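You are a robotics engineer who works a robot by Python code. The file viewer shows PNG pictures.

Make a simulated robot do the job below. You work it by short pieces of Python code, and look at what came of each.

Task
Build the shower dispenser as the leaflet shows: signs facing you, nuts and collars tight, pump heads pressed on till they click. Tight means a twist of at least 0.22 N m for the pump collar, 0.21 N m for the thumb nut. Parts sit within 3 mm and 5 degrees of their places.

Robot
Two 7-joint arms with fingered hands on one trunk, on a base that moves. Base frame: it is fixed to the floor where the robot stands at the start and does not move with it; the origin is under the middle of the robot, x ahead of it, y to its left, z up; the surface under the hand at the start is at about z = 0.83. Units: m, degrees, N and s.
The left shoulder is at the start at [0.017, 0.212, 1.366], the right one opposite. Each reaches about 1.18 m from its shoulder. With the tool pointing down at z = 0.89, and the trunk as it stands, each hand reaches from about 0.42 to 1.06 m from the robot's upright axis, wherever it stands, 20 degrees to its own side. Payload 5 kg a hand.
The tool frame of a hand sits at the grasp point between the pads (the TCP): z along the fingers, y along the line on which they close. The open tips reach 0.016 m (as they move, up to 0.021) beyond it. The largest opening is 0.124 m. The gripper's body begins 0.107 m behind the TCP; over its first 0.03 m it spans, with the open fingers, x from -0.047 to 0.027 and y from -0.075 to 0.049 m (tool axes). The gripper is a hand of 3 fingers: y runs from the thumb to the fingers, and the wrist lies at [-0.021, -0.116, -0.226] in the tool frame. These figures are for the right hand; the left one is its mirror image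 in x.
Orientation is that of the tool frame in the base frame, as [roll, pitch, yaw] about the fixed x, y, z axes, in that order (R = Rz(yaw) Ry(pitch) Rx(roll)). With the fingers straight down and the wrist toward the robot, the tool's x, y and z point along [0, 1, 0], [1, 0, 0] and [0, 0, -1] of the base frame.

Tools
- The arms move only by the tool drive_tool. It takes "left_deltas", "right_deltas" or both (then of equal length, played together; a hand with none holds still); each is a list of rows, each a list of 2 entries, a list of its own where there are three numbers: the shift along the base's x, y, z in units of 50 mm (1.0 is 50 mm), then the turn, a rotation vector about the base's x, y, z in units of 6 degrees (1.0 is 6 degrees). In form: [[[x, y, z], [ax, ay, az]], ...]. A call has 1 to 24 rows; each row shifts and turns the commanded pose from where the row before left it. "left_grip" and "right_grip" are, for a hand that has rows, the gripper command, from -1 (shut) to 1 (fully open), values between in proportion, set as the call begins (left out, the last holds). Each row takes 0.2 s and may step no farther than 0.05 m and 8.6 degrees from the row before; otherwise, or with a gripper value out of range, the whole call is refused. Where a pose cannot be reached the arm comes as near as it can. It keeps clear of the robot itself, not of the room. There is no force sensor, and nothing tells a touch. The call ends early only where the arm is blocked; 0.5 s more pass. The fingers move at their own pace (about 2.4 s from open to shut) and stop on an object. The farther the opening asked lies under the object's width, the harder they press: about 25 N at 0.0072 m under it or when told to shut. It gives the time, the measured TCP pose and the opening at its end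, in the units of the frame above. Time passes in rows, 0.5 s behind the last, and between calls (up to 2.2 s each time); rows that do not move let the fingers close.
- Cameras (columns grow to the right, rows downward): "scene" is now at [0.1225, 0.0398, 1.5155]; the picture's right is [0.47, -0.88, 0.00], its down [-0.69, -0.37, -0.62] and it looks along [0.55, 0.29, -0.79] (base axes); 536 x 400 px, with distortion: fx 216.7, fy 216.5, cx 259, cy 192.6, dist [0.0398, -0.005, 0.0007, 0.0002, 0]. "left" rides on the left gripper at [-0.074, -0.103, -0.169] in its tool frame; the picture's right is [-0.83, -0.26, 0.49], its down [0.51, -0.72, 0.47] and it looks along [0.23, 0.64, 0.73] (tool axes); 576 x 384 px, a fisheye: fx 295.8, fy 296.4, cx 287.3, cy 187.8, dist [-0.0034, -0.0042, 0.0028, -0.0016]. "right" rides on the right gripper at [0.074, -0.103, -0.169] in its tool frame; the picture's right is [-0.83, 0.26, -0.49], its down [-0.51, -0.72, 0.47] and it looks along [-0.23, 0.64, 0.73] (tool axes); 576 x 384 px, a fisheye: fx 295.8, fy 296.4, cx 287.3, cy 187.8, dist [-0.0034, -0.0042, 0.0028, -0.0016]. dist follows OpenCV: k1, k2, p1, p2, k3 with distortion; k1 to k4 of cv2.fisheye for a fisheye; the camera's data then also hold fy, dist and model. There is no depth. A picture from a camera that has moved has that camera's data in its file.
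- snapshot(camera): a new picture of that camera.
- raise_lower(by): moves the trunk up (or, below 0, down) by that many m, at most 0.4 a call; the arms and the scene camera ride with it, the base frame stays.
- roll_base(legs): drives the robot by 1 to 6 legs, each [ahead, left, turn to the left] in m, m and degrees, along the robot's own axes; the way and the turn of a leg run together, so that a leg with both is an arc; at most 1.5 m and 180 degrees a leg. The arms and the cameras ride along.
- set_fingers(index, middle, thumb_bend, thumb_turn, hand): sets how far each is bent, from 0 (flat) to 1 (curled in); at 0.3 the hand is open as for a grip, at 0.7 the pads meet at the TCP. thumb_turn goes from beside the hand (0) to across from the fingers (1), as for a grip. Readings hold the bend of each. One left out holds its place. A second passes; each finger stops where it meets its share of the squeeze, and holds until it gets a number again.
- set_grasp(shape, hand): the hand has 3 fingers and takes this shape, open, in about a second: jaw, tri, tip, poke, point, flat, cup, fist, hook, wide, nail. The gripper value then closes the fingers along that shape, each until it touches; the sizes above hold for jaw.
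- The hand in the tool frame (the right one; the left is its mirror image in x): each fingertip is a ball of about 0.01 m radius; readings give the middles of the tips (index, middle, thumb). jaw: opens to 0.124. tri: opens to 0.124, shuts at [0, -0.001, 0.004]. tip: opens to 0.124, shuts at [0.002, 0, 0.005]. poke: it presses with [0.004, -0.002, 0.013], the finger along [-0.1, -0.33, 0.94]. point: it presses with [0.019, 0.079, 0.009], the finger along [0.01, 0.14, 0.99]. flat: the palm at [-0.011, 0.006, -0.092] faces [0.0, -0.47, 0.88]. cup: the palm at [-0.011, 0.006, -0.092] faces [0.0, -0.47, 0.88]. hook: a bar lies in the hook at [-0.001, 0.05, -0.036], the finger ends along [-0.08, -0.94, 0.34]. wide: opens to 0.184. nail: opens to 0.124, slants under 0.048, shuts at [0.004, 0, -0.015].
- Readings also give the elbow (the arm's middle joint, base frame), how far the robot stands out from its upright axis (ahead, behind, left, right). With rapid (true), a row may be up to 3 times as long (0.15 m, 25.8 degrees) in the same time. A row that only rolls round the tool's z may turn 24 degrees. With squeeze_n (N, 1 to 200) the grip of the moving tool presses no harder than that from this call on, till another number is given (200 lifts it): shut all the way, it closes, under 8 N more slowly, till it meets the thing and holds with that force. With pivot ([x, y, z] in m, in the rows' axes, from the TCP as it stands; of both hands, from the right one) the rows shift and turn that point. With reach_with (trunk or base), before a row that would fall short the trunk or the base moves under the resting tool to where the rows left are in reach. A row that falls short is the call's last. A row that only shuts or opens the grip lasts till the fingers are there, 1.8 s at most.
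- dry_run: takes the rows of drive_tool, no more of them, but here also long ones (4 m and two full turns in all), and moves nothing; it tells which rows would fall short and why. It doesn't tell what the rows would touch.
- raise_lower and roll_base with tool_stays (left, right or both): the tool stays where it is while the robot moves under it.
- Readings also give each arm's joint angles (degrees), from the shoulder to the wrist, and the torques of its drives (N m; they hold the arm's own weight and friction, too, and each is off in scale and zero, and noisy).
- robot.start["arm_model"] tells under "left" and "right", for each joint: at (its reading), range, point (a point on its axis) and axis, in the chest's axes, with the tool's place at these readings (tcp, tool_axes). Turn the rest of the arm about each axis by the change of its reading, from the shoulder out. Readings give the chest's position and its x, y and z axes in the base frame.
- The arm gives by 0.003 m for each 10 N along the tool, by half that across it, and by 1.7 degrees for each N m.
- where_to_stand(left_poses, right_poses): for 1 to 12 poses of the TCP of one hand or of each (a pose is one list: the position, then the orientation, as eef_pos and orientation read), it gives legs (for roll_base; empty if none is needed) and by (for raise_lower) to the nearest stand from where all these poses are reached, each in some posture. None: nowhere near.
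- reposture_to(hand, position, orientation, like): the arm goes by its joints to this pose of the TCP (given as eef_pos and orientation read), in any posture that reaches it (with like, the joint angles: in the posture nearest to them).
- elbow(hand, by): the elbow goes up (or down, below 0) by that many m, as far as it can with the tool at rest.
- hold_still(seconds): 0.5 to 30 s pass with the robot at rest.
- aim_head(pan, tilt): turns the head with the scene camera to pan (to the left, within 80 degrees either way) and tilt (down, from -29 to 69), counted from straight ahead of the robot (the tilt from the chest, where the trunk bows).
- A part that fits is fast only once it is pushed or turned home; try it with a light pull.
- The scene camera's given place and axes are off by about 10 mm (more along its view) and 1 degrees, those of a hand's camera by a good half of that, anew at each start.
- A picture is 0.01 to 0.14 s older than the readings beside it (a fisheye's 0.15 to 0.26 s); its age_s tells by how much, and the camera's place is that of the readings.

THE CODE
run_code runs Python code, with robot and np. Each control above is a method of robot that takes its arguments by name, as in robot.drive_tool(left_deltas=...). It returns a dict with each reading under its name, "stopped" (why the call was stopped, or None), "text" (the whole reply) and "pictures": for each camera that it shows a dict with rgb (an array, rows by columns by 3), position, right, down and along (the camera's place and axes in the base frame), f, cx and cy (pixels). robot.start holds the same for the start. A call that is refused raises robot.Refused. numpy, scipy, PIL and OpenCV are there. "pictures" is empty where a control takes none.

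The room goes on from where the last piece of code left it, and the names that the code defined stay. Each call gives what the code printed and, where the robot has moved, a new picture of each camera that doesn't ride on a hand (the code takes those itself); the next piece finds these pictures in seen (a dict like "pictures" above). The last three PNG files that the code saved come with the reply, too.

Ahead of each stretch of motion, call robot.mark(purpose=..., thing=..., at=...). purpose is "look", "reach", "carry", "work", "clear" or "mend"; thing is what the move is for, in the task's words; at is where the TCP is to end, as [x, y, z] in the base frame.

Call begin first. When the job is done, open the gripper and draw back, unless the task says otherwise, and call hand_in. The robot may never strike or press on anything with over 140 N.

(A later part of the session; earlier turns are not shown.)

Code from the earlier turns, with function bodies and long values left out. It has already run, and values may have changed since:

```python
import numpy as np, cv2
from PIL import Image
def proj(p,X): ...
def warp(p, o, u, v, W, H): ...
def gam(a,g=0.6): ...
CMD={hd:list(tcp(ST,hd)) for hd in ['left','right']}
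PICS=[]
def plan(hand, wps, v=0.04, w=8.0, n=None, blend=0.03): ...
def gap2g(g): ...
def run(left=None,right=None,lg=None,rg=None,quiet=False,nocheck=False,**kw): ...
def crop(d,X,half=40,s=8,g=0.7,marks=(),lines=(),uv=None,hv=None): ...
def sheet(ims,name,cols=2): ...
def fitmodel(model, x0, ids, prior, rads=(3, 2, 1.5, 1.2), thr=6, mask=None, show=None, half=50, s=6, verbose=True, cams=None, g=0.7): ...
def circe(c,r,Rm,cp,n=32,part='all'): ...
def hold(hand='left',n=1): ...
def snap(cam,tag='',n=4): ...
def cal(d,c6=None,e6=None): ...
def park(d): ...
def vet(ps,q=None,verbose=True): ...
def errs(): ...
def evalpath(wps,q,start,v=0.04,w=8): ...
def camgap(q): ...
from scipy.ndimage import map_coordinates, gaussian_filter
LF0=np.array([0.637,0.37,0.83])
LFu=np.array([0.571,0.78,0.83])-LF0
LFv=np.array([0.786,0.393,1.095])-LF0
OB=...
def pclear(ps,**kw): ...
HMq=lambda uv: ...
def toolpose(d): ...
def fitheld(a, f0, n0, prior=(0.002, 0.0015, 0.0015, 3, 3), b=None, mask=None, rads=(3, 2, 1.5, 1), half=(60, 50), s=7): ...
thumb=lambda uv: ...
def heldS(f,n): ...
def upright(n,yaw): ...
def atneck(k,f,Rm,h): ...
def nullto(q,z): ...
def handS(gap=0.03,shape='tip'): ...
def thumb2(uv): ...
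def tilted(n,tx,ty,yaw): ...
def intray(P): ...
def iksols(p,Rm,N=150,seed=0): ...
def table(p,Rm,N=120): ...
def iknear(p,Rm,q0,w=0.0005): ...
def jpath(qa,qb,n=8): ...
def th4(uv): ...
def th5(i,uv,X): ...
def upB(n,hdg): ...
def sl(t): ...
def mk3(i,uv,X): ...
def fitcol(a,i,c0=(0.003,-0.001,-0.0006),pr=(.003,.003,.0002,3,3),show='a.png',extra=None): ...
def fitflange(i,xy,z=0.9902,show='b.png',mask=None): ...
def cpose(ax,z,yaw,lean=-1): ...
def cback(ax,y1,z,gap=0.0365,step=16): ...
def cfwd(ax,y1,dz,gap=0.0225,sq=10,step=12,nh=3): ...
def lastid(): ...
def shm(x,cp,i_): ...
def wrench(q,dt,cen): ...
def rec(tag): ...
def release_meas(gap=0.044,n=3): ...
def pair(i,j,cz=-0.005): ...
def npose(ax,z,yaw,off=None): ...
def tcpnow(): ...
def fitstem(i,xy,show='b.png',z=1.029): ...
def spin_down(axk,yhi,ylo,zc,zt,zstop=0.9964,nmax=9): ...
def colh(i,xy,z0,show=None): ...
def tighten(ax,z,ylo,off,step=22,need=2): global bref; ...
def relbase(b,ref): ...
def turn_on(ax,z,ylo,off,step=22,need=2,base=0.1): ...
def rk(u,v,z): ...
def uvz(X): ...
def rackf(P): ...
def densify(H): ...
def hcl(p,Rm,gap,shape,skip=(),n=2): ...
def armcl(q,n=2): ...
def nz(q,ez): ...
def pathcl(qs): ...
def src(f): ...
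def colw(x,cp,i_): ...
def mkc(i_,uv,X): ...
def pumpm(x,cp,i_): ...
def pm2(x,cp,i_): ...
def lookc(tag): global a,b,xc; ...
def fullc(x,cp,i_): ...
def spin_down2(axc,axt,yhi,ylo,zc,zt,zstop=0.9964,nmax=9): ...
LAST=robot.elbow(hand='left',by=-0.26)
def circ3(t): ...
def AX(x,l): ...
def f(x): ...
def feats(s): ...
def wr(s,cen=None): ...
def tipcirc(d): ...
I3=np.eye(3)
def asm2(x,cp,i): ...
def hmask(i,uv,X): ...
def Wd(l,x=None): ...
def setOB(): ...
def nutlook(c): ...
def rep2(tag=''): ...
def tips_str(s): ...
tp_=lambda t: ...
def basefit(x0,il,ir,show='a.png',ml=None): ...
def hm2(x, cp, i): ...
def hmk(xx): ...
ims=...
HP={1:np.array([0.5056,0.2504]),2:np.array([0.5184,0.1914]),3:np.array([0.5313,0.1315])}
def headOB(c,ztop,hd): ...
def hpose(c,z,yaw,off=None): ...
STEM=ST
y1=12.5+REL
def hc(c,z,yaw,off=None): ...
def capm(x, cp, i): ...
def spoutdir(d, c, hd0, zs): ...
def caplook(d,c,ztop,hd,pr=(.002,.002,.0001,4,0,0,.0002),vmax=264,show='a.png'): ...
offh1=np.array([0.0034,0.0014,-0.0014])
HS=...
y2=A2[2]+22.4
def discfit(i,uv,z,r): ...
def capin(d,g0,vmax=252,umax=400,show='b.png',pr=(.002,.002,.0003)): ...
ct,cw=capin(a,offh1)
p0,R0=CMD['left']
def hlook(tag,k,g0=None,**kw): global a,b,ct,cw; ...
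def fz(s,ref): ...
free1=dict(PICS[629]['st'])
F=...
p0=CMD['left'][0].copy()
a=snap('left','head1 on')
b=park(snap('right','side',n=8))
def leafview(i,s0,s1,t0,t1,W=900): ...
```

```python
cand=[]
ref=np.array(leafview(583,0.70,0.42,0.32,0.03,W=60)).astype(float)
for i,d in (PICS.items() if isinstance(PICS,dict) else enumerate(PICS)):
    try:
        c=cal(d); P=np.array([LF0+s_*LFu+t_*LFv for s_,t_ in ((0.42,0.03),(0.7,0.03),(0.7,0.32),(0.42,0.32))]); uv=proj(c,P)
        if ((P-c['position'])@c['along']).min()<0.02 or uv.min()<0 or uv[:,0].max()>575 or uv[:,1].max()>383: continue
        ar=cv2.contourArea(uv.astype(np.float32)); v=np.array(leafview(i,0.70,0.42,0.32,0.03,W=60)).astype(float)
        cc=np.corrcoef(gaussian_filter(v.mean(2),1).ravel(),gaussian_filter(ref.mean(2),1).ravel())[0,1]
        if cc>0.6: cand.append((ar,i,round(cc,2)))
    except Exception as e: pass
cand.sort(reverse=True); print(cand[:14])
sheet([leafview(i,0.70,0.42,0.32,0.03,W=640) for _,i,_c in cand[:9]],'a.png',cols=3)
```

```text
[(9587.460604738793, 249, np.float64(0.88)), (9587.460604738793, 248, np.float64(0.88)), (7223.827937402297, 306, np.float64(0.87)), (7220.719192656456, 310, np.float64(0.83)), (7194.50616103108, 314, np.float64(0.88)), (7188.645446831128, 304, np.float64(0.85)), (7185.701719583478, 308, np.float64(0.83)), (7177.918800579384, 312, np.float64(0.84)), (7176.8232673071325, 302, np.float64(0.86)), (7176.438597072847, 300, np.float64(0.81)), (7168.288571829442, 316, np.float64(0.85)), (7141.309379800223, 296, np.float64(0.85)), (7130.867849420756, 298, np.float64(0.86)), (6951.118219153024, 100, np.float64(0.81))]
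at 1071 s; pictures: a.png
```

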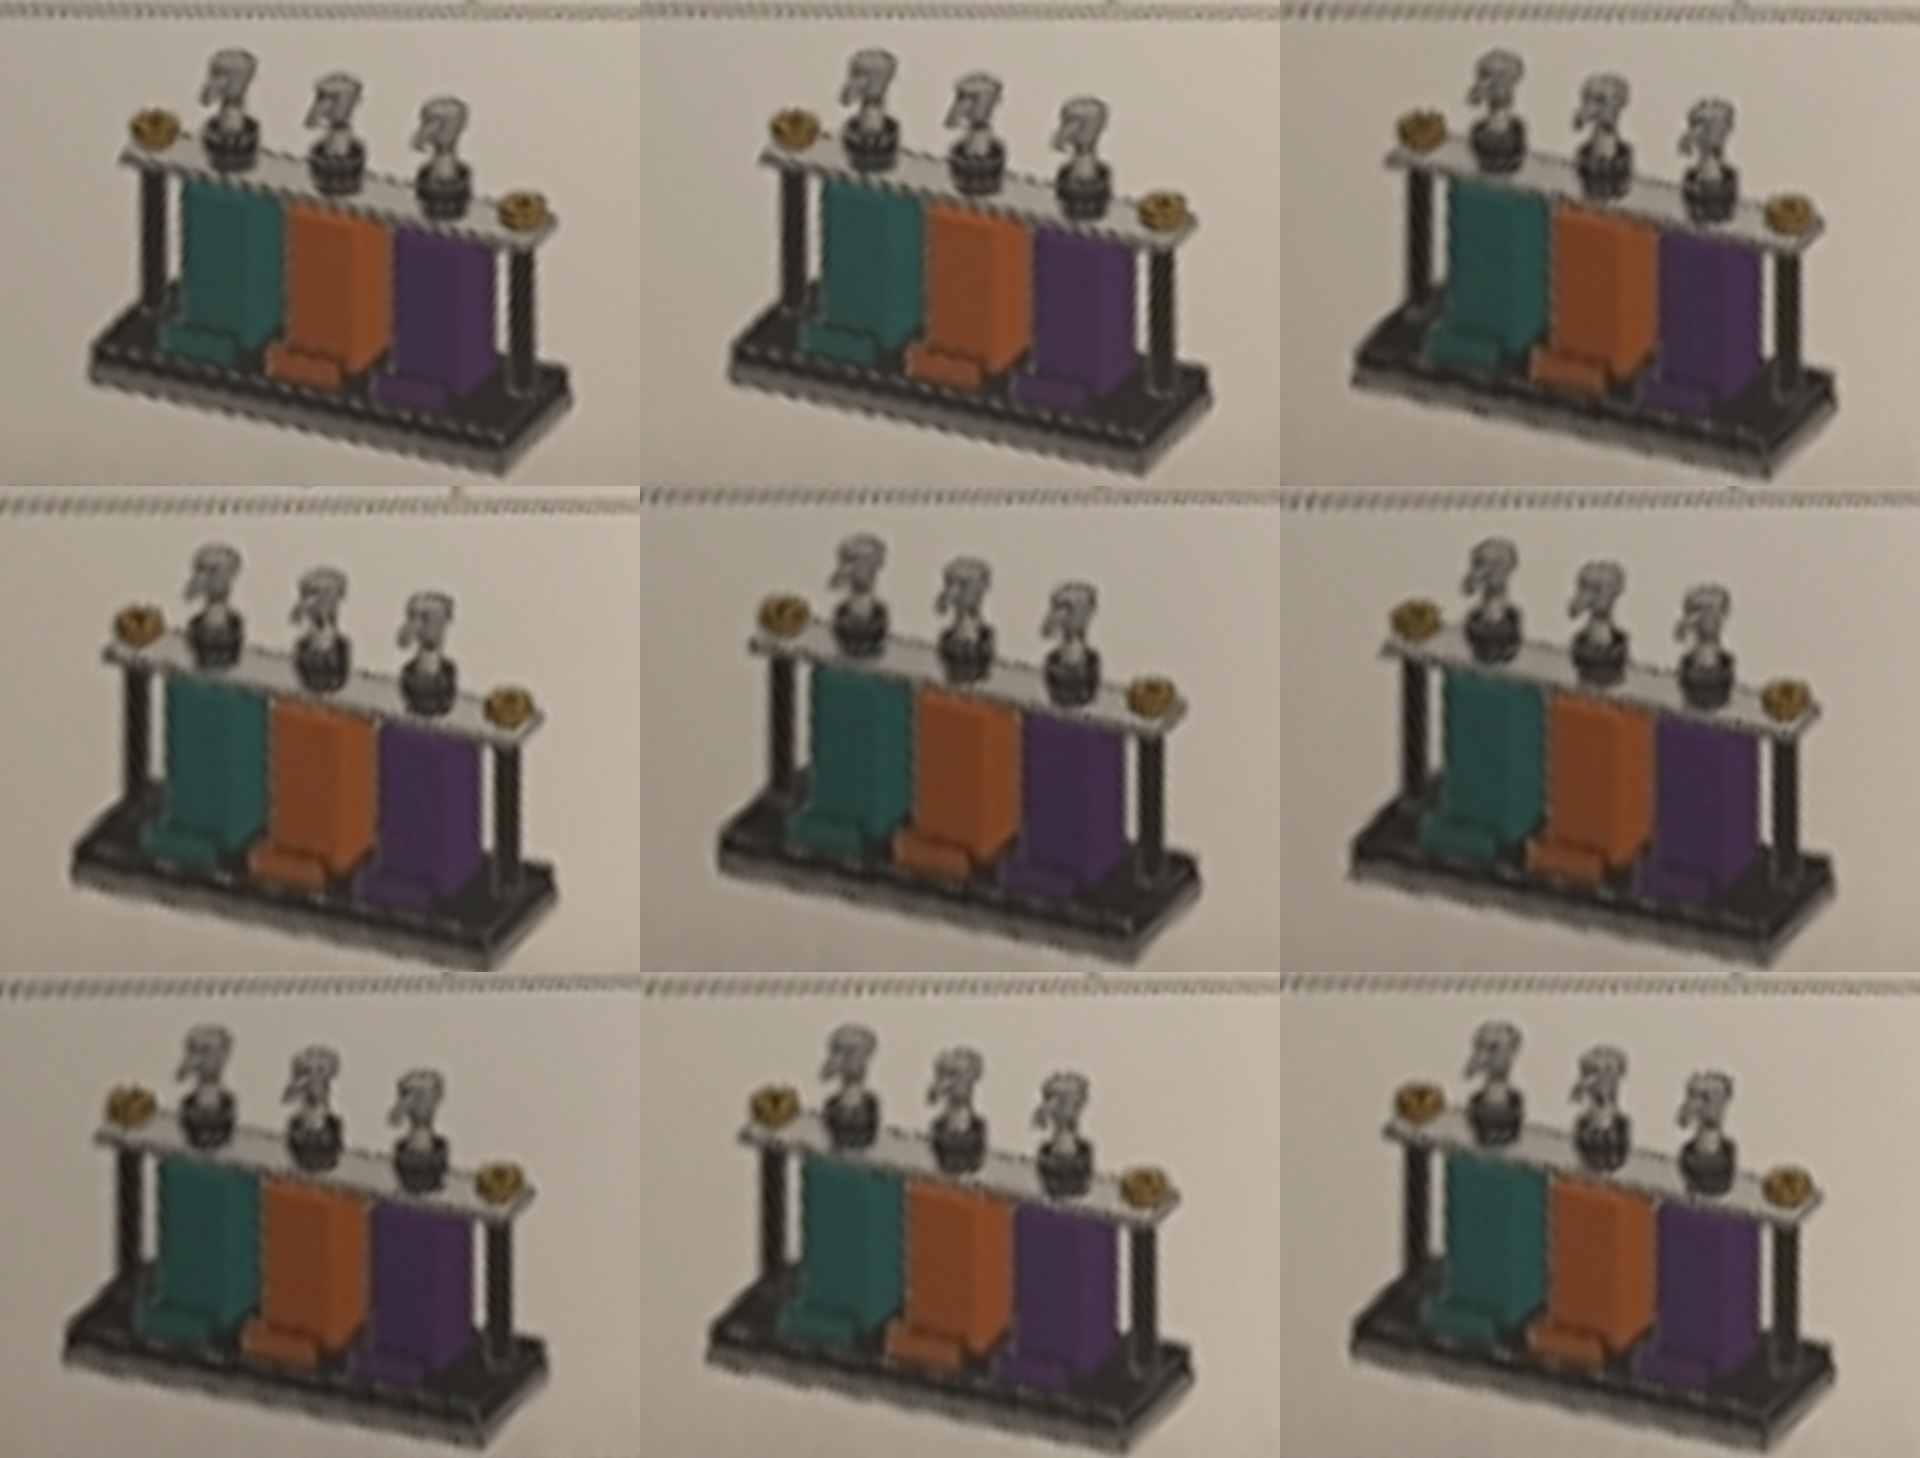

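```python
a=snap('left','h1 seated'); b=park(snap('right','side',n=8))
sheet([crop(a,np.r_[STEM[1],1.03],60,6),crop(b,np.r_[STEM[1],1.02],30,12)],'a.png')
```

```text
pic 647 left h1 seated
pic 648 right side
at 1071 s; pictures: a.png
```

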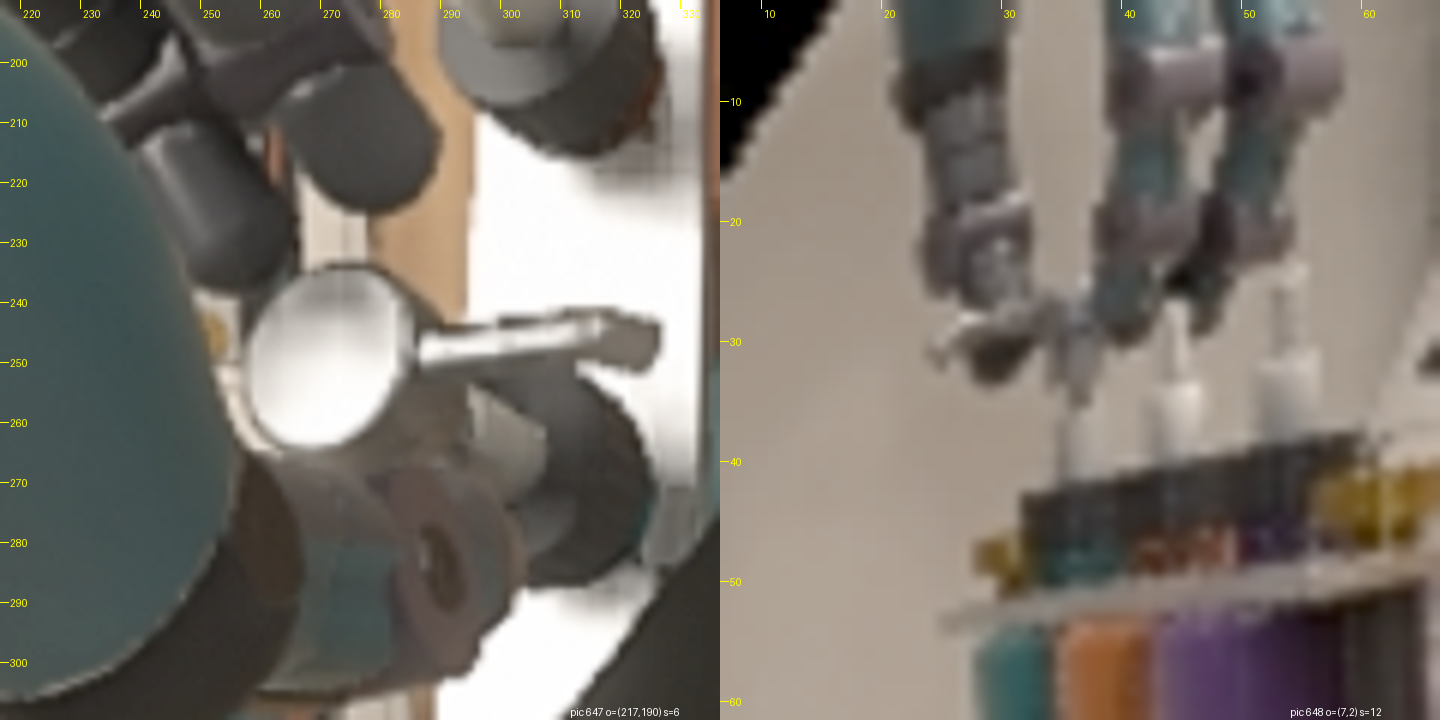

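```python
q0=LAST['left_joint angles']
p0,R0=CMD['left']
print(hc(HP[2],0.882,y1))
def Ry(yaw): return hpose(HP[2],0.9,yaw)[1]
wps=[(p0+[0,0,0.036],R0),(np.array([0.497,0.37,1.078]),Ry(27)),(np.array([0.508,0.26,1.0]),Ry(31)),hc(HP[2],0.915,y1),hc(HP[2],0.882,y1)]
ev,Q=evalpath(wps,q0,CMD['left']); print(ev, Q[-1].round(), pathcl(Q))
ps=plan('left',wps,v=0.04,w=8,blend=0.02)
print(len(ps)); print(pclear(ps[1:],gap=0.036,shape='jaw')); print(pclear(ps[2:-2],gap=0.036,shape='jaw')); vet(ps)
print([round(camgap(q),3) for q in Q[::4]],camgap(Q[-1]))
for p,Rm in ps: print(p.round(4))
```

```text
(array([0.5153, 0.1855, 0.8845]), array([[ 0.8241,  0.5663,  0.0099],
       [ 0.5664, -0.824 , -0.0144],
       [ 0.    ,  0.0175, -0.9998]]))
{'marg': np.float64(20.0), 'q6': np.float64(69.0), 'elb': (np.float64(1.02), np.float64(1.18)), 'err': np.float64(0.0), 'cl': array([0.06, 0.07, 0.1 , 0.14]), 'trav': np.float64(231.0), 'n': 15} [ 18.  43. -21. 120.  58. -69. -20.] [(0.068, 'nutR', 3, 14), (0.074, 'plate', 3, 14), (0.077, 'pumpR', 3, 14)]
15
[(0.0144, 'head2', 5, 13), (0.0164, 'head3', 0, 13), (0.0227, 'headL', 5, 0), (0.0315, 'tray', 0, 13)]
[(0.0317, 'headL', 5, 0), (0.0342, 'pumpR', 5, 3), (0.0343, 'pumpM', 5, 1), (0.0452, 'pumpL', 5, 0)]
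rows 15 clear asm/shelf/wall/table [0.059 0.07  0.104 0.138] err 0.0 margin [ 74.  66. 126.  20.  62.  22. 105.] end [ 18.  43. -21. 120.  58. -70. -20.] [0.1  0.53 1.01]
Traceback (most recent call last):
  File "code472", line 9, in <module>
    print([round(camgap(q),3) for q in Q[::4]],camgap(Q[-1]))
           ~~~~~^^^^^^^^^^^^^
TypeError: type tuple doesn't define __round__ method
at 1071 s; pictures: none, as the robot has not moved
```

```python
robot.mark(purpose='reach',thing='pump head 2',at=[0.516,0.190,0.8585])
run(left=ps+ps[-1:]*2,quiet=True)
print(errs(),LAST['left_joint angles'],LAST['left_elbow'],LAST['left_finger_gap'])
a=snap('left','head2 hover')
x,nt,ccmd=caplook(a,HP[2],0.860,192.5)
print(spoutdir(a,x,192.5,0.857))
Image.fromarray(gam(a['rgb'],0.7)).resize((1152,768),Image.BICUBIC).save('b.png')
```

```text
(array([-1.1,  4.6, -2.8]), array([ 0.14, -0.03,  0.  ])) [17.7, 42.9, -20.3, 119.5, 57.8, -69.3, -21.0] [0.0979, 0.5269, 1.0163] 0.0374
pic 649 left head2 hover
cap [  0.5174   0.1916   0.86   197.8874   0.       0.       0.0116] in tool [ 0.0026 -0.0006  0.0212] cmd frame [0.5173 0.1871 0.8633]
(np.float64(189.90948695025523), np.float64(191.3352468197879))
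at 1074 s; pictures: scene, a.png, b.png
```

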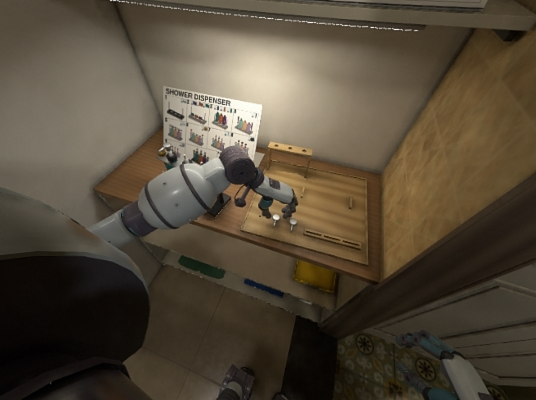

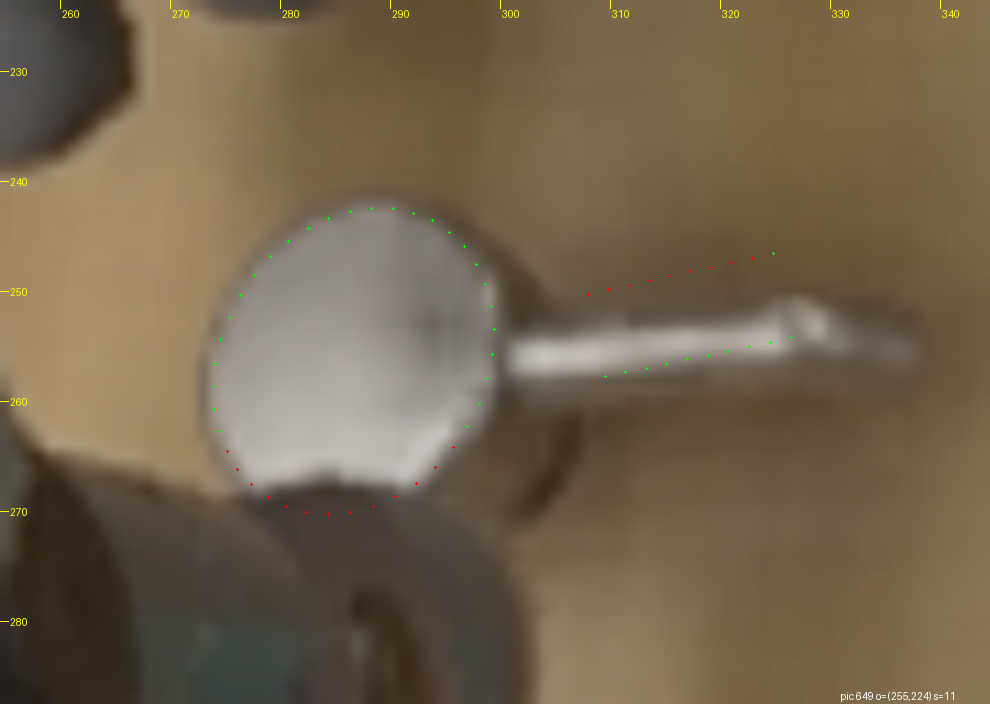

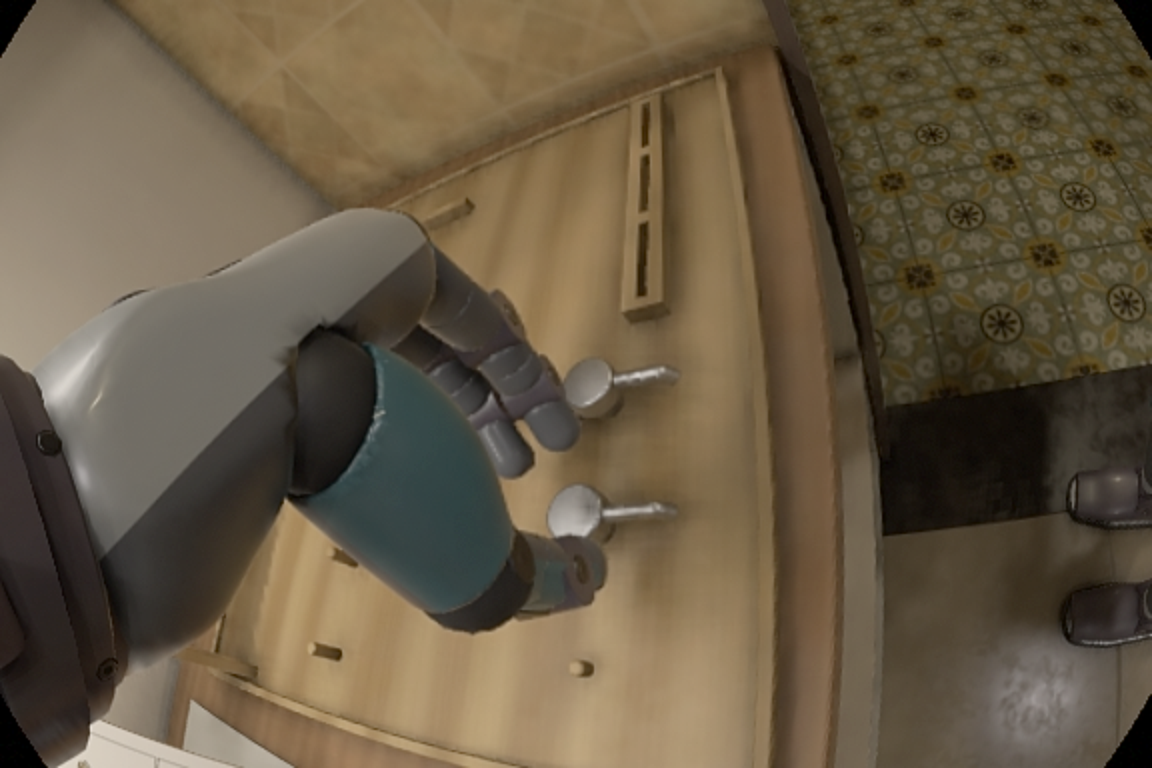

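```python
g=hpose(ccmd,ccmd[2]-0.0018,y1); print(g[0])
ps=plan('left',[g],v=0.012,w=8,blend=0.005); print(len(ps),pclear(ps,gap=0.036,shape='jaw'))
run(left=ps+ps[-1:],quiet=True); print(errs(),tcpnow())
a=snap('left','head2 around'); x,nt,cc2=caplook(a,x[:2],0.860,192.5,show='a.png')
```

```text
[0.515  0.1852 0.8615]
3 [(0.0043, 'head2', 5, 2), (0.0072, 'head3', 0, 2), (0.0085, 'tray', 0, 2), (0.0165, 'table', 0, 2)]
(array([ 1.7,  4. , -3.6]), array([ 0.14, -0.03,  0.  ])) (array([0.5167, 0.1892, 0.8579]), array([[ 0.8241,  0.5663,  0.0103],
       [ 0.5664, -0.824 , -0.012 ],
       [ 0.0017,  0.0157, -0.9999]]))
pic 650 left head2 around
cap [  0.5181   0.1905   0.86   188.4568   0.       0.       0.0118] in tool [ 0.0018 -0.     -0.0019] cmd frame [0.5164 0.1862 0.8634]
at 1075 s; pictures: scene, a.png
```

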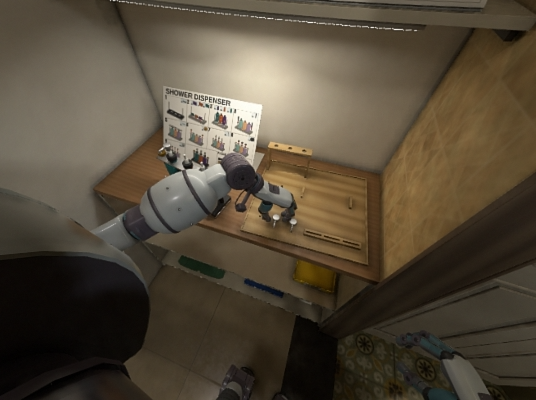

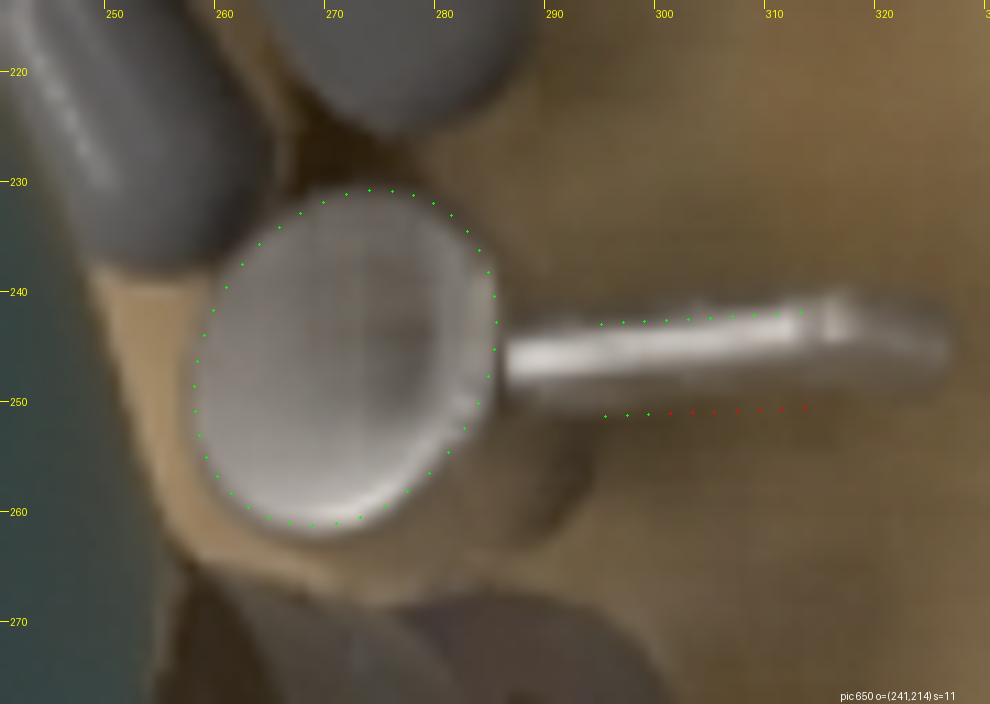

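```python
p,Rm=CMD['left']; g=(p+Rm@[-0.0014,-0.0003,0]+[0,0,0.0004],Rm)
run(left=[g]*5,lg=gap2g(0.011),squeeze_n=12,quiet=True); print(errs(),LAST['left_finger_gap'],(np.array(LAST['left_fingertips'])*1000).round(1).tolist())
a=snap('left','head2 held'); ct,cw=capin(a,offh1,show='a.png'); print(ct.round(4),cw.round(4),spoutdir(a,cw,192.5,cw[2]-0.003))
```

```text
(array([ 0.9,  4.3, -3.3]), array([ 0.14, -0.03,  0.  ])) 0.0195 [[-7.5, 18.2, 3.1], [14.9, 18.4, 4.9], [-0.3, -20.1, 3.3]]
pic 651 left head2 held
[ 0.0044  0.0016 -0.0015] [0.5189 0.1898 0.8599] (np.float64(196.47322077281595), np.float64(194.48197797309626))
at 1077 s; pictures: scene, a.png
```

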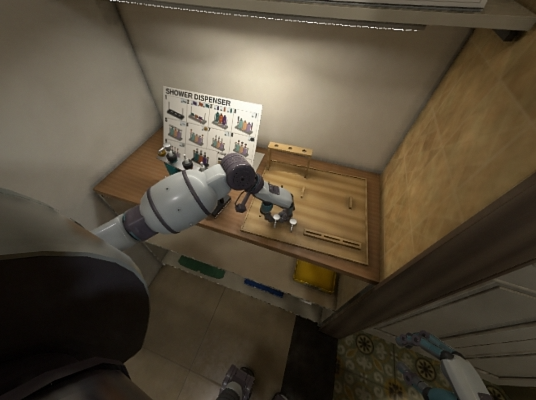

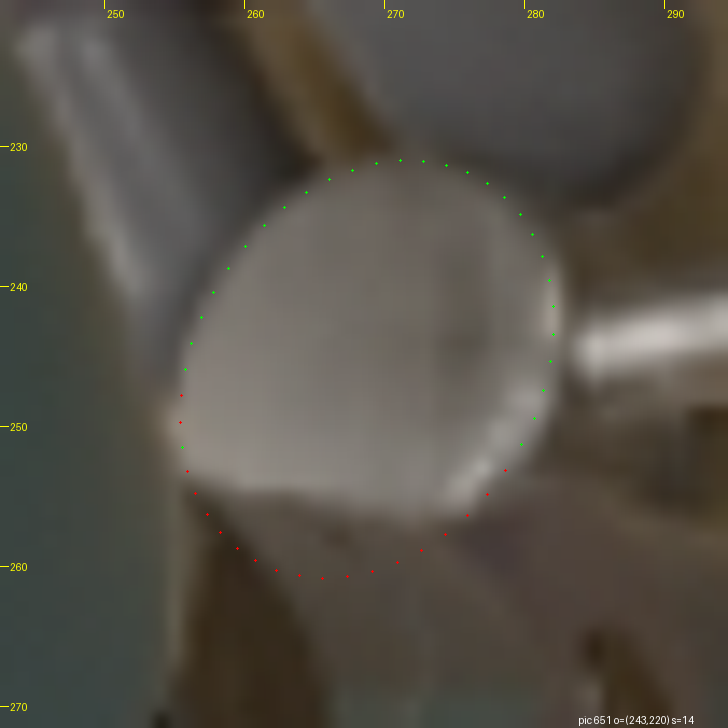

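```python
for i in range(len(PICS)-22,len(PICS)):
    d=PICS[i]; print(i,d.get('cam'),d.get('tag'),[k for k in d.keys()] if i==len(PICS)-1 else '')
```

```text
630 right side 
631 left head1 on stem 
632 right side 
633 left head1 deeper 
634 right side 
635 left press 
636 right side 
637 left press 
638 right side 
639 left press 
640 right side 
641 left press 
642 right side 
643 left pull 
644 right side 
645 left head1 on 
646 right side 
647 left h1 seated 
648 right side 
649 left head2 hover 
650 left head2 around 
651 left head2 held ['position', 'right', 'down', 'along', 'f', 'cx', 'cy', 'fy', 'dist', 'model', 'age_s', 'rgb', 'cam', 'tag', 'id', 'st', 'cmd', 'baseavg', 'FNone']
at 1077 s; pictures: none, as the robot has not moved
```

```python
for i in range(618,632):
    d=PICS[i]; print(i,d.get('cam'),d.get('tag'),d['st']['left_finger_gap'],d['st']['left_eef_pos'],d['st']['left_orientation'],(np.array(d['st']['left_fingertips'])*1000).round(1).tolist())
```

```text
618 right side 0.0422 [0.4628, 0.3717, 0.9872] [178.8, -0.2, 67.0] [[-8.3, 31.2, 4.1], [15.8, 30.9, 5.4], [0.3, -32.5, 3.8]]
619 left at base end 0.0055 [0.4715, 0.3245, 0.8579] [-164.9, -12.9, 74.8] [[-7.7, 12.1, 4.4], [16.2, 12.5, 5.3], [0.1, -14.4, 4.5]]
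620 right side 0.0055 [0.4715, 0.3245, 0.8579] [-164.9, -12.9, 74.8] [[-7.7, 12.1, 4.4], [16.2, 12.5, 5.3], [0.1, -14.4, 4.5]]
621 left pushed 0.0063 [0.4839, 0.3448, 0.8551] [-165.0, -16.5, 74.6] [[-7.7, 12.1, 4.4], [16.3, 12.4, 3.7], [0.1, -14.4, 4.5]]
622 right side 0.0063 [0.4839, 0.3448, 0.8551] [-165.0, -16.5, 74.6] [[-7.7, 12.1, 4.4], [16.3, 12.4, 3.7], [0.1, -14.4, 4.5]]
623 left pushed 0.0065 [0.4944, 0.3485, 0.8579] [-165.0, -16.9, 75.1] [[-7.7, 12.1, 4.4], [16.1, 15.1, 5.6], [0.1, -14.4, 4.5]]
624 right side 0.0065 [0.4944, 0.3485, 0.8579] [-165.0, -16.9, 75.1] [[-7.7, 12.1, 4.4], [16.1, 15.1, 5.6], [0.1, -14.4, 4.5]]
625 left over head1 0.0347 [0.5029, 0.2483, 0.8811] [178.9, -0.1, 34.3] [[-8.4, 27.9, 5.1], [15.4, 28.6, 5.3], [-0.3, -29.0, 4.1]]
626 left at head1 0.0347 [0.5033, 0.2491, 0.8604] [178.9, 0.0, 34.4] [[-8.4, 27.9, 5.1], [15.4, 28.6, 5.3], [-0.3, -29.0, 4.1]]
627 left head1 gripped 0.0183 [0.5033, 0.2497, 0.8583] [179.0, -0.1, 34.4] [[-9.1, 18.7, 4.3], [16.1, 18.5, 4.0], [-0.5, -19.1, 3.4]]
628 right side 0.0183 [0.5033, 0.2497, 0.8583] [179.0, -0.1, 34.4] [[-9.1, 18.7, 4.3], [16.1, 18.5, 4.0], [-0.5, -19.1, 3.4]]
629 left head1 hover 0.0179 [0.4893, 0.5954, 1.0649] [178.8, 0.0, 19.6] [[-8.9, 17.0, 4.8], [16.1, 18.5, 4.0], [0.7, -18.2, 2.9]]
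630 right side 0.0179 [0.4893, 0.5954, 1.0649] [178.8, 0.0, 19.6] [[-8.9, 17.0, 4.8], [16.1, 18.5, 4.0], [0.7, -18.2, 2.9]]
631 left head1 on stem 0.0175 [0.4892, 0.5943, 1.0468] [179.1, -0.2, 19.7] [[-8.9, 17.0, 4.8], [16.1, 18.5, 4.0], [-0.2, -18.7, 2.8]]
at 1077 s; pictures: none, as the robot has not moved
```

```python
ims=[crop(PICS[i],None,(45,32),8,uv=(290,245)) for i in (627,629,651,650)]
sheet(ims,'a.png')
for i in (625,626,627,629,649,650,651):
    d=PICS[i]; tp,Rt=toolpose(d)
    if i in (627,629,651):
        c_,w_=capin(d,offh1,show=None)
    else:
        w_=fitmodel(lambda x,cp,i_:[circe(np.r_[x,0.86],0.0117,I3,cp,48)],{625:HP[1],626:HP[1],649:HP[2],650:HP[2]}[i],[i],[.002,.002],mask=lambda i,uv,X:(uv[:,1]<262)&(uv[:,0]>257),rads=(2.5,1.5,1),thr=2.5,verbose=False); w_=np.r_[w_,0.86]; c_=Rt.T@(w_-tp)
    yaw=np.degrees(np.arctan2(Rt[1,0],Rt[0,0]))
    print(i,c_.round(4),w_.round(4),round(yaw,1),np.round(spoutdir(d,w_,yaw+158,w_[2]-0.003),1))
```

```text
Traceback (most recent call last):
  File "code478", line 1, in <module>
    ims=[crop(PICS[i],None,(45,32),8,uv=(290,245)) for i in (627,629,651,650)]
         ~~~~^^^^^^^^^^^^^^^^^^^^^^^^^^^^^^^^^^^^^
  File "code14", line 5, in crop
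    im=Image.fromarray(gam(d['rgb'],g)).crop((u-half,v-hv,u+half,v+hv)).resize((2*half*s,2*hv*s),Image.BICUBIC)
       ~~~~~~~~~~~~~~~~~~~~~~~~~~~~~~~~~~~~~^^^^^^^^^^^^^^^^^^^^^^^^^^^
ValueError: The truth value of an array with more than one element is ambiguous. Use a.any() or a.all()
at 1077 s; pictures: none, as the robot has not moved
```

```python
ims=[crop(PICS[i],None,45,8,uv=(290,245),hv=32) for i in (627,629,651,650)]
sheet(ims,'a.png')
for i in (625,626,627,629,649,650,651):
    d=PICS[i]; tp,Rt=toolpose(d)
    if i in (627,629,651):
        c_,w_=capin(d,offh1,show=None)
    else:
        w_=fitmodel(lambda x,cp,i_:[circe(np.r_[x,0.86],0.0117,I3,cp,48)],{625:HP[1],626:HP[1],649:HP[2],650:HP[2]}[i],[i],[.002,.002],mask=lambda i,uv,X:(uv[:,1]<262)&(uv[:,0]>257),rads=(2.5,1.5,1),thr=2.5,verbose=False); w_=np.r_[w_,0.86]; c_=Rt.T@(w_-tp)
    yaw=np.degrees(np.arctan2(Rt[1,0],Rt[0,0]))
    print(i,c_.round(4),w_.round(4),round(yaw,1),np.round(spoutdir(d,w_,yaw+158,w_[2]-0.003),1))
```

```text
625 [ 0.0025 -0.0006  0.0211] [0.5045 0.2505 0.86  ] 34.3 [190.7 191.9]
626 [ 0.0026  0.0002 -0.0002] [0.5055 0.2499 0.86  ] 34.4 [190.7 190.4]
627 [ 0.0032  0.0016 -0.0015] [0.5063 0.2497 0.8601] 34.4 [189.6 191.5]
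629 [ 0.0038  0.0008 -0.0014] [0.4929 0.5954 1.0661] 19.6 [178.6 171.6]
649 [ 0.0026 -0.0007  0.0212] [0.5173 0.1917 0.86  ] 34.5 [189.8 191.7]
650 [ 0.0019 -0.0001 -0.0019] [0.5181 0.1906 0.86  ] 34.5 [190.8 190.4]
651 [ 0.0044  0.0016 -0.0015] [0.5189 0.1898 0.8599] 34.5 [196.4 194.5]
at 1077 s; pictures: a.png
```

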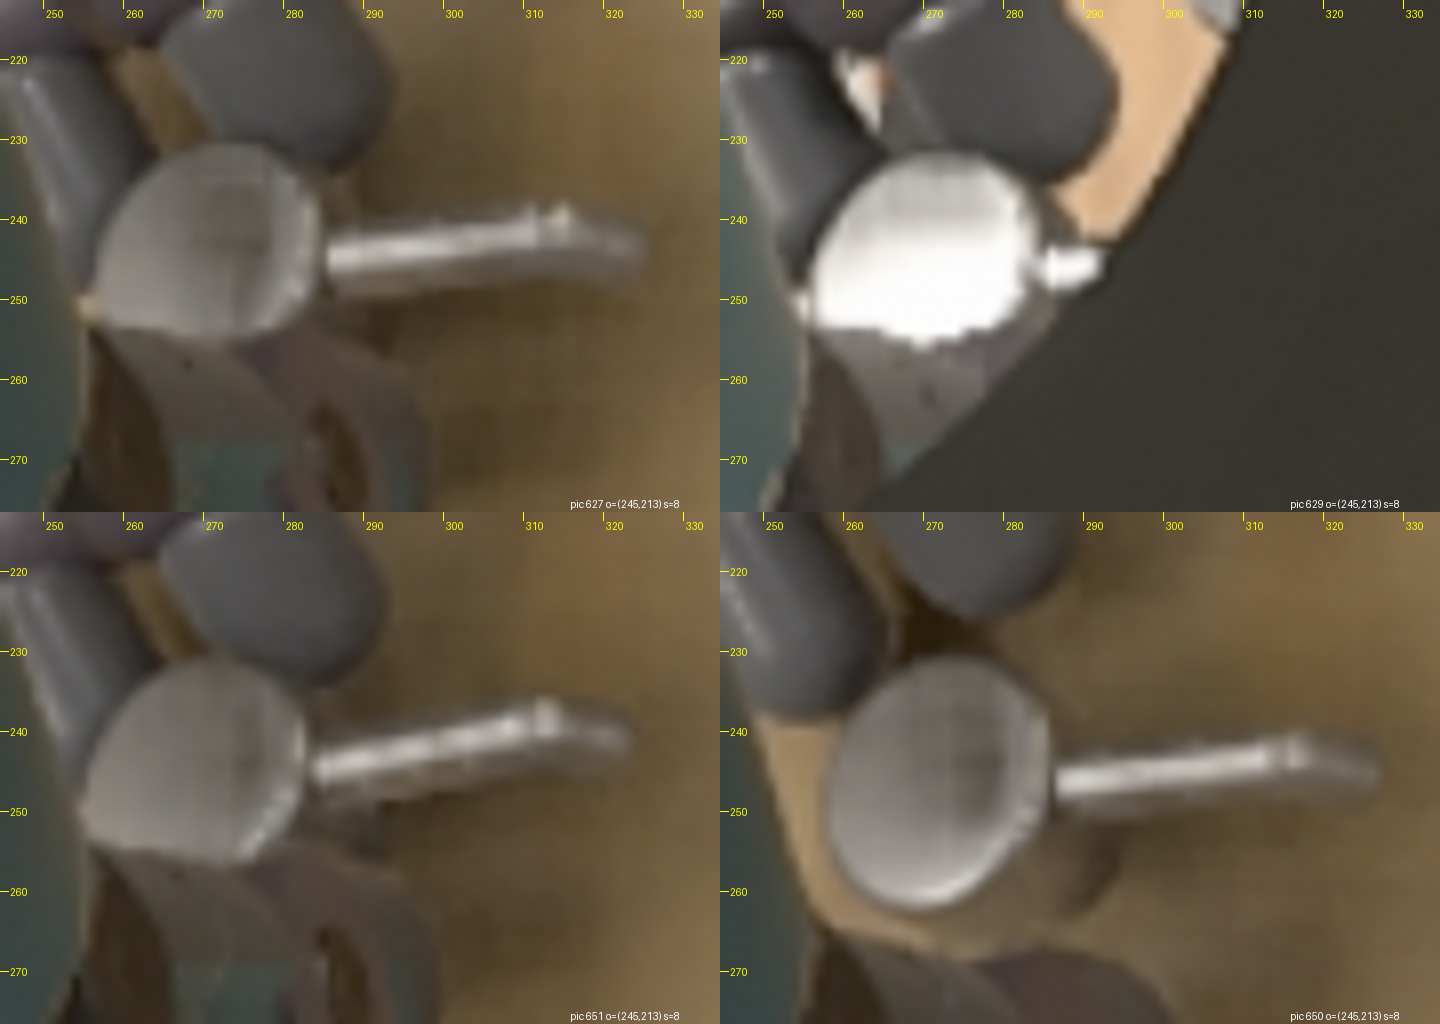

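```python
OB.pop('head2',None)
for i in (629,631,633,635,645,647): print(i,PICS[i]['st']['left_joint angles'],PICS[i]['st']['left_elbow'],np.round(camgap(np.array(PICS[i]['st']['left_joint angles']))[0],3))
q0=LAST['left_joint angles']; p0,R0=CMD['left']
S0=np.array([0.4885,0.5228])
for yw in (19.6,15.5):
    wps=[(p0+[0,0,0.035],R0),(np.array([0.505,0.25,1.0]),Ry(29)),(np.array([0.495,0.37,1.078]),Ry(23)),hc(S0,1.066,yw,ct)]
    ev,Q=evalpath(wps,q0,CMD['left']); print(ev, Q[-1].round(), pathcl(Q),camgap(Q[-1]),wps[-1][0])
    ps=plan('left',wps,v=0.04,w=8,blend=0.02); print(pclear(ps[1:],gap=0.019,shape='jaw',extra=HS)); vet(ps)
```

```text
629 [8.4, 65.5, 18.7, 94.1, 102.1, -93.8, -67.7] [0.0463, 0.6523, 1.1738] 0.045
631 [7.9, 64.5, 18.1, 93.8, 101.0, -92.9, -68.7] [0.0419, 0.6475, 1.1706] 0.047
633 [7.8, 64.3, 18.0, 93.8, 100.7, -92.7, -69.0] [0.0416, 0.6454, 1.1662] 0.047
635 [7.6, 64.1, 18.0, 93.7, 100.6, -92.6, -69.2] [0.0423, 0.6474, 1.1627] 0.047
645 [7.8, 64.0, 17.8, 93.6, 100.6, -92.7, -69.2] [0.0424, 0.6457, 1.1622] 0.047
647 [7.8, 64.0, 17.8, 93.6, 100.6, -92.7, -69.2] [0.0424, 0.6457, 1.1622] 0.047
{'marg': np.float64(20.0), 'q6': np.float64(69.0), 'elb': (np.float64(1.01), np.float64(1.17)), 'err': np.float64(0.0), 'cl': array([0.06, 0.09, 0.1 , 0.13]), 'trav': np.float64(207.0), 'n': 13} [  6.  65.  18. 104. 101. -89. -59.] [(0.066, 'nutR', 3, 0), (0.07, 'plate', 3, 0), (0.075, 'bottles', 3, 0)] (0.057, -0.096) [0.483  0.5188 1.0669]
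[(0.014, 'pumpM', 22, 11), (0.0204, 'pumpR', 22, 9), (0.0414, 'headL', 5, 11), (0.0485, 'colM', 22, 11)]
rows 13 clear asm/shelf/wall/table [0.056 0.086 0.106 0.135] err 0.0 margin [ 72.  66. 126.  20.  63.  25. 113.] end [  6.  64.  18. 104. 101. -90. -59.] [0.04 0.65 1.17]
{'marg': np.float64(20.0), 'q6': np.float64(69.0), 'elb': (np.float64(1.01), np.float64(1.17)), 'err': np.float64(0.0), 'cl': array([0.06, 0.08, 0.1 , 0.13]), 'trav': np.float64(212.0), 'n': 13} [  8.  65.  15. 103. 103. -91. -63.] [(0.066, 'nutR', 3, 0), (0.07, 'plate', 3, 0), (0.075, 'bottles', 3, 0)] (0.052, -0.099) [0.483  0.5192 1.0669]
[(0.014, 'pumpM', 22, 11), (0.0206, 'pumpR', 22, 9), (0.0404, 'headL', 5, 11), (0.0485, 'colM', 22, 11)]
rows 13 clear asm/shelf/wall/table [0.056 0.078 0.106 0.135] err 0.0 margin [ 74.  66. 126.  20.  61.  24. 109.] end [  8.  65.  15. 103. 103. -91. -63.] [0.04 0.65 1.17]
at 1077 s; pictures: none, as the robot has not moved
```

```python
robot.mark(purpose='carry',thing='pump head 2',at=[0.485,0.523,1.047])
ps=plan('left',[(p0+[0,0,0.035],R0)],v=0.015,w=8,blend=0.005)
run(left=ps,quiet=True); print(len(ps),errs(),LAST['left_finger_gap'],(np.array(LAST['left_fingertips'])*1000).round(1).tolist())
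a=snap('left','head2 lifted'); b=park(snap('right','side',n=8)); ct,cw=capin(a,ct,show=None); tp,Rt=toolpose(a); yaw=np.degrees(np.arctan2(Rt[1,0],Rt[0,0])); print(ct.round(4),cw.round(4),yaw,spoutdir(a,cw,195,cw[2]-0.003))
sheet([crop(a,None,45,8,uv=(290,245),hv=45),crop(b,cw-[0,0,0.01],18,20)],'a.png')
```

```text
4 (array([ 1.1,  3.7, -3.5]), array([ 0.14, -0.03,  0.  ])) 0.0195 [[-8.1, 17.4, 5.3], [16.8, 17.2, 4.2], [-0.3, -20.1, 3.3]]
pic 652 left head2 lifted
pic 653 right side
[ 0.0045  0.0014 -0.0016] [0.5195 0.1898 0.8952] 34.49352702253638 (np.float64(194.68905049234604), np.float64(193.53498682802376))
at 1078 s; pictures: scene, a.png
```

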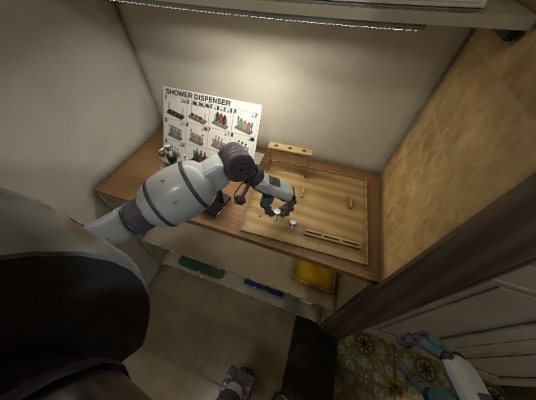

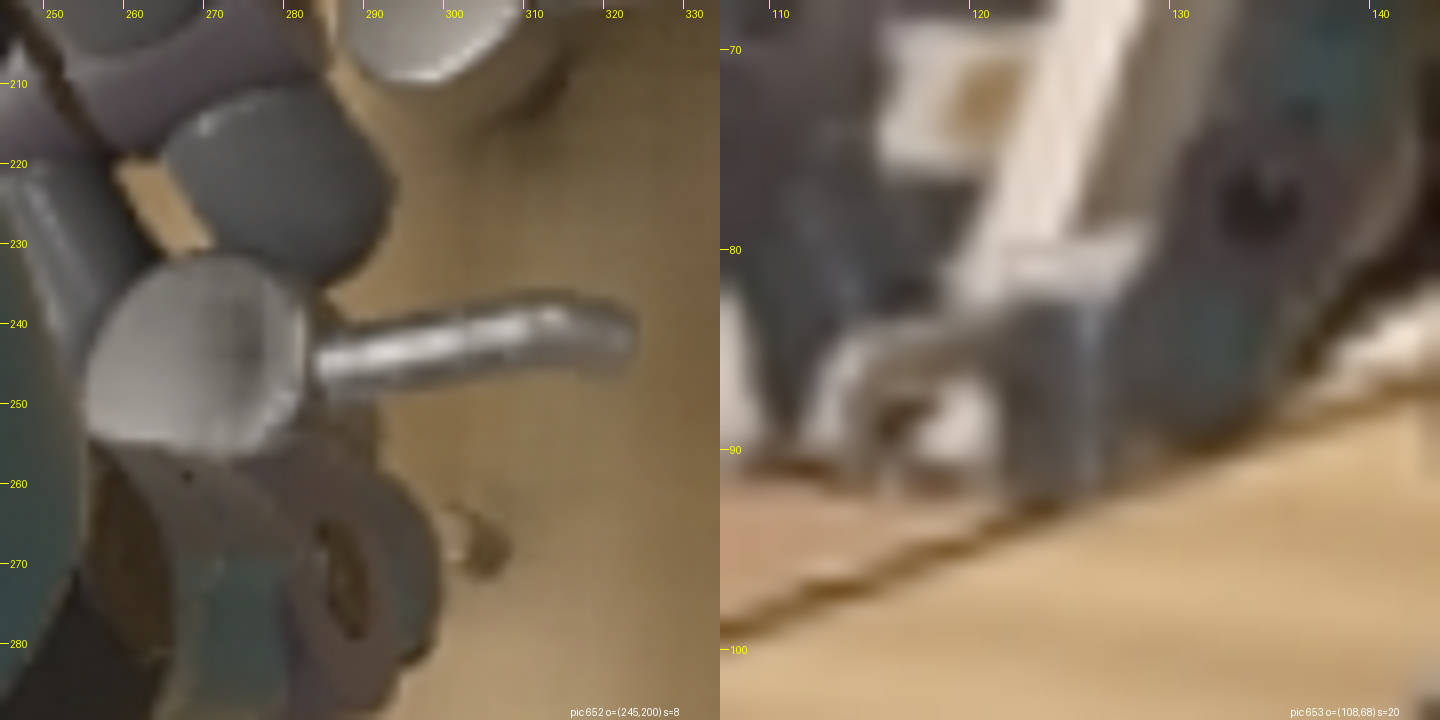

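```python
y3=16.8
wps=[(np.array([0.507,0.245,1.0]),Ry(29)),(np.array([0.495,0.37,1.078]),Ry(23)),hc(S0,1.066,y3,ct)]
ps=plan('left',wps,v=0.04,w=8,blend=0.02); print(pclear(ps,gap=0.019,shape='jaw',extra=HS)); assert vet(ps)
run(left=ps+ps[-1:]*2,quiet=True); print(errs(),LAST['left_finger_gap'],LAST['left_joint angles'],LAST['left_elbow'])
free2=LAST
hlook('head2 hover',0)
Image.fromarray(gam(a['rgb'],0.7)).resize((1152,768),Image.BICUBIC).save('b.png')
```

```text
[(0.0139, 'pumpM', 22, 11), (0.0202, 'pumpR', 22, 9), (0.0409, 'headL', 5, 11), (0.0475, 'head3', 0, 0)]
rows 12 clear asm/shelf/wall/table [0.074 0.081 0.105 0.156] err 0.0 margin [ 74.  68. 128.  20.  62.  24. 110.] end [  8.  65.  16. 103. 102. -91. -62.] [0.04 0.65 1.17]
(array([ 1.2,  4.7, -2.7]), array([ 0.03, -0.1 , -0.3 ])) 0.0166 [7.7, 64.9, 15.9, 102.6, 102.2, -90.7, -62.8] [0.0409, 0.6501, 1.1694]
pic 654 left head2 hover
pic 655 right side
head2 hover cap in tool [ 0.0047  0.0012 -0.0016] world [0.4896 0.5239 1.0656] tq [17.57, 34.3, 16.31, 5.44, 1.18, 0.35, 0.28] res [-0.04  0.07  0.08] base [-0.07 -0.01] [[-8.1, 17.4, 5.3], [16.7, 18.4, 4.6], [-0.1, -20.0, 4.0]]
at 1081 s; pictures: scene, a.png, b.png
```

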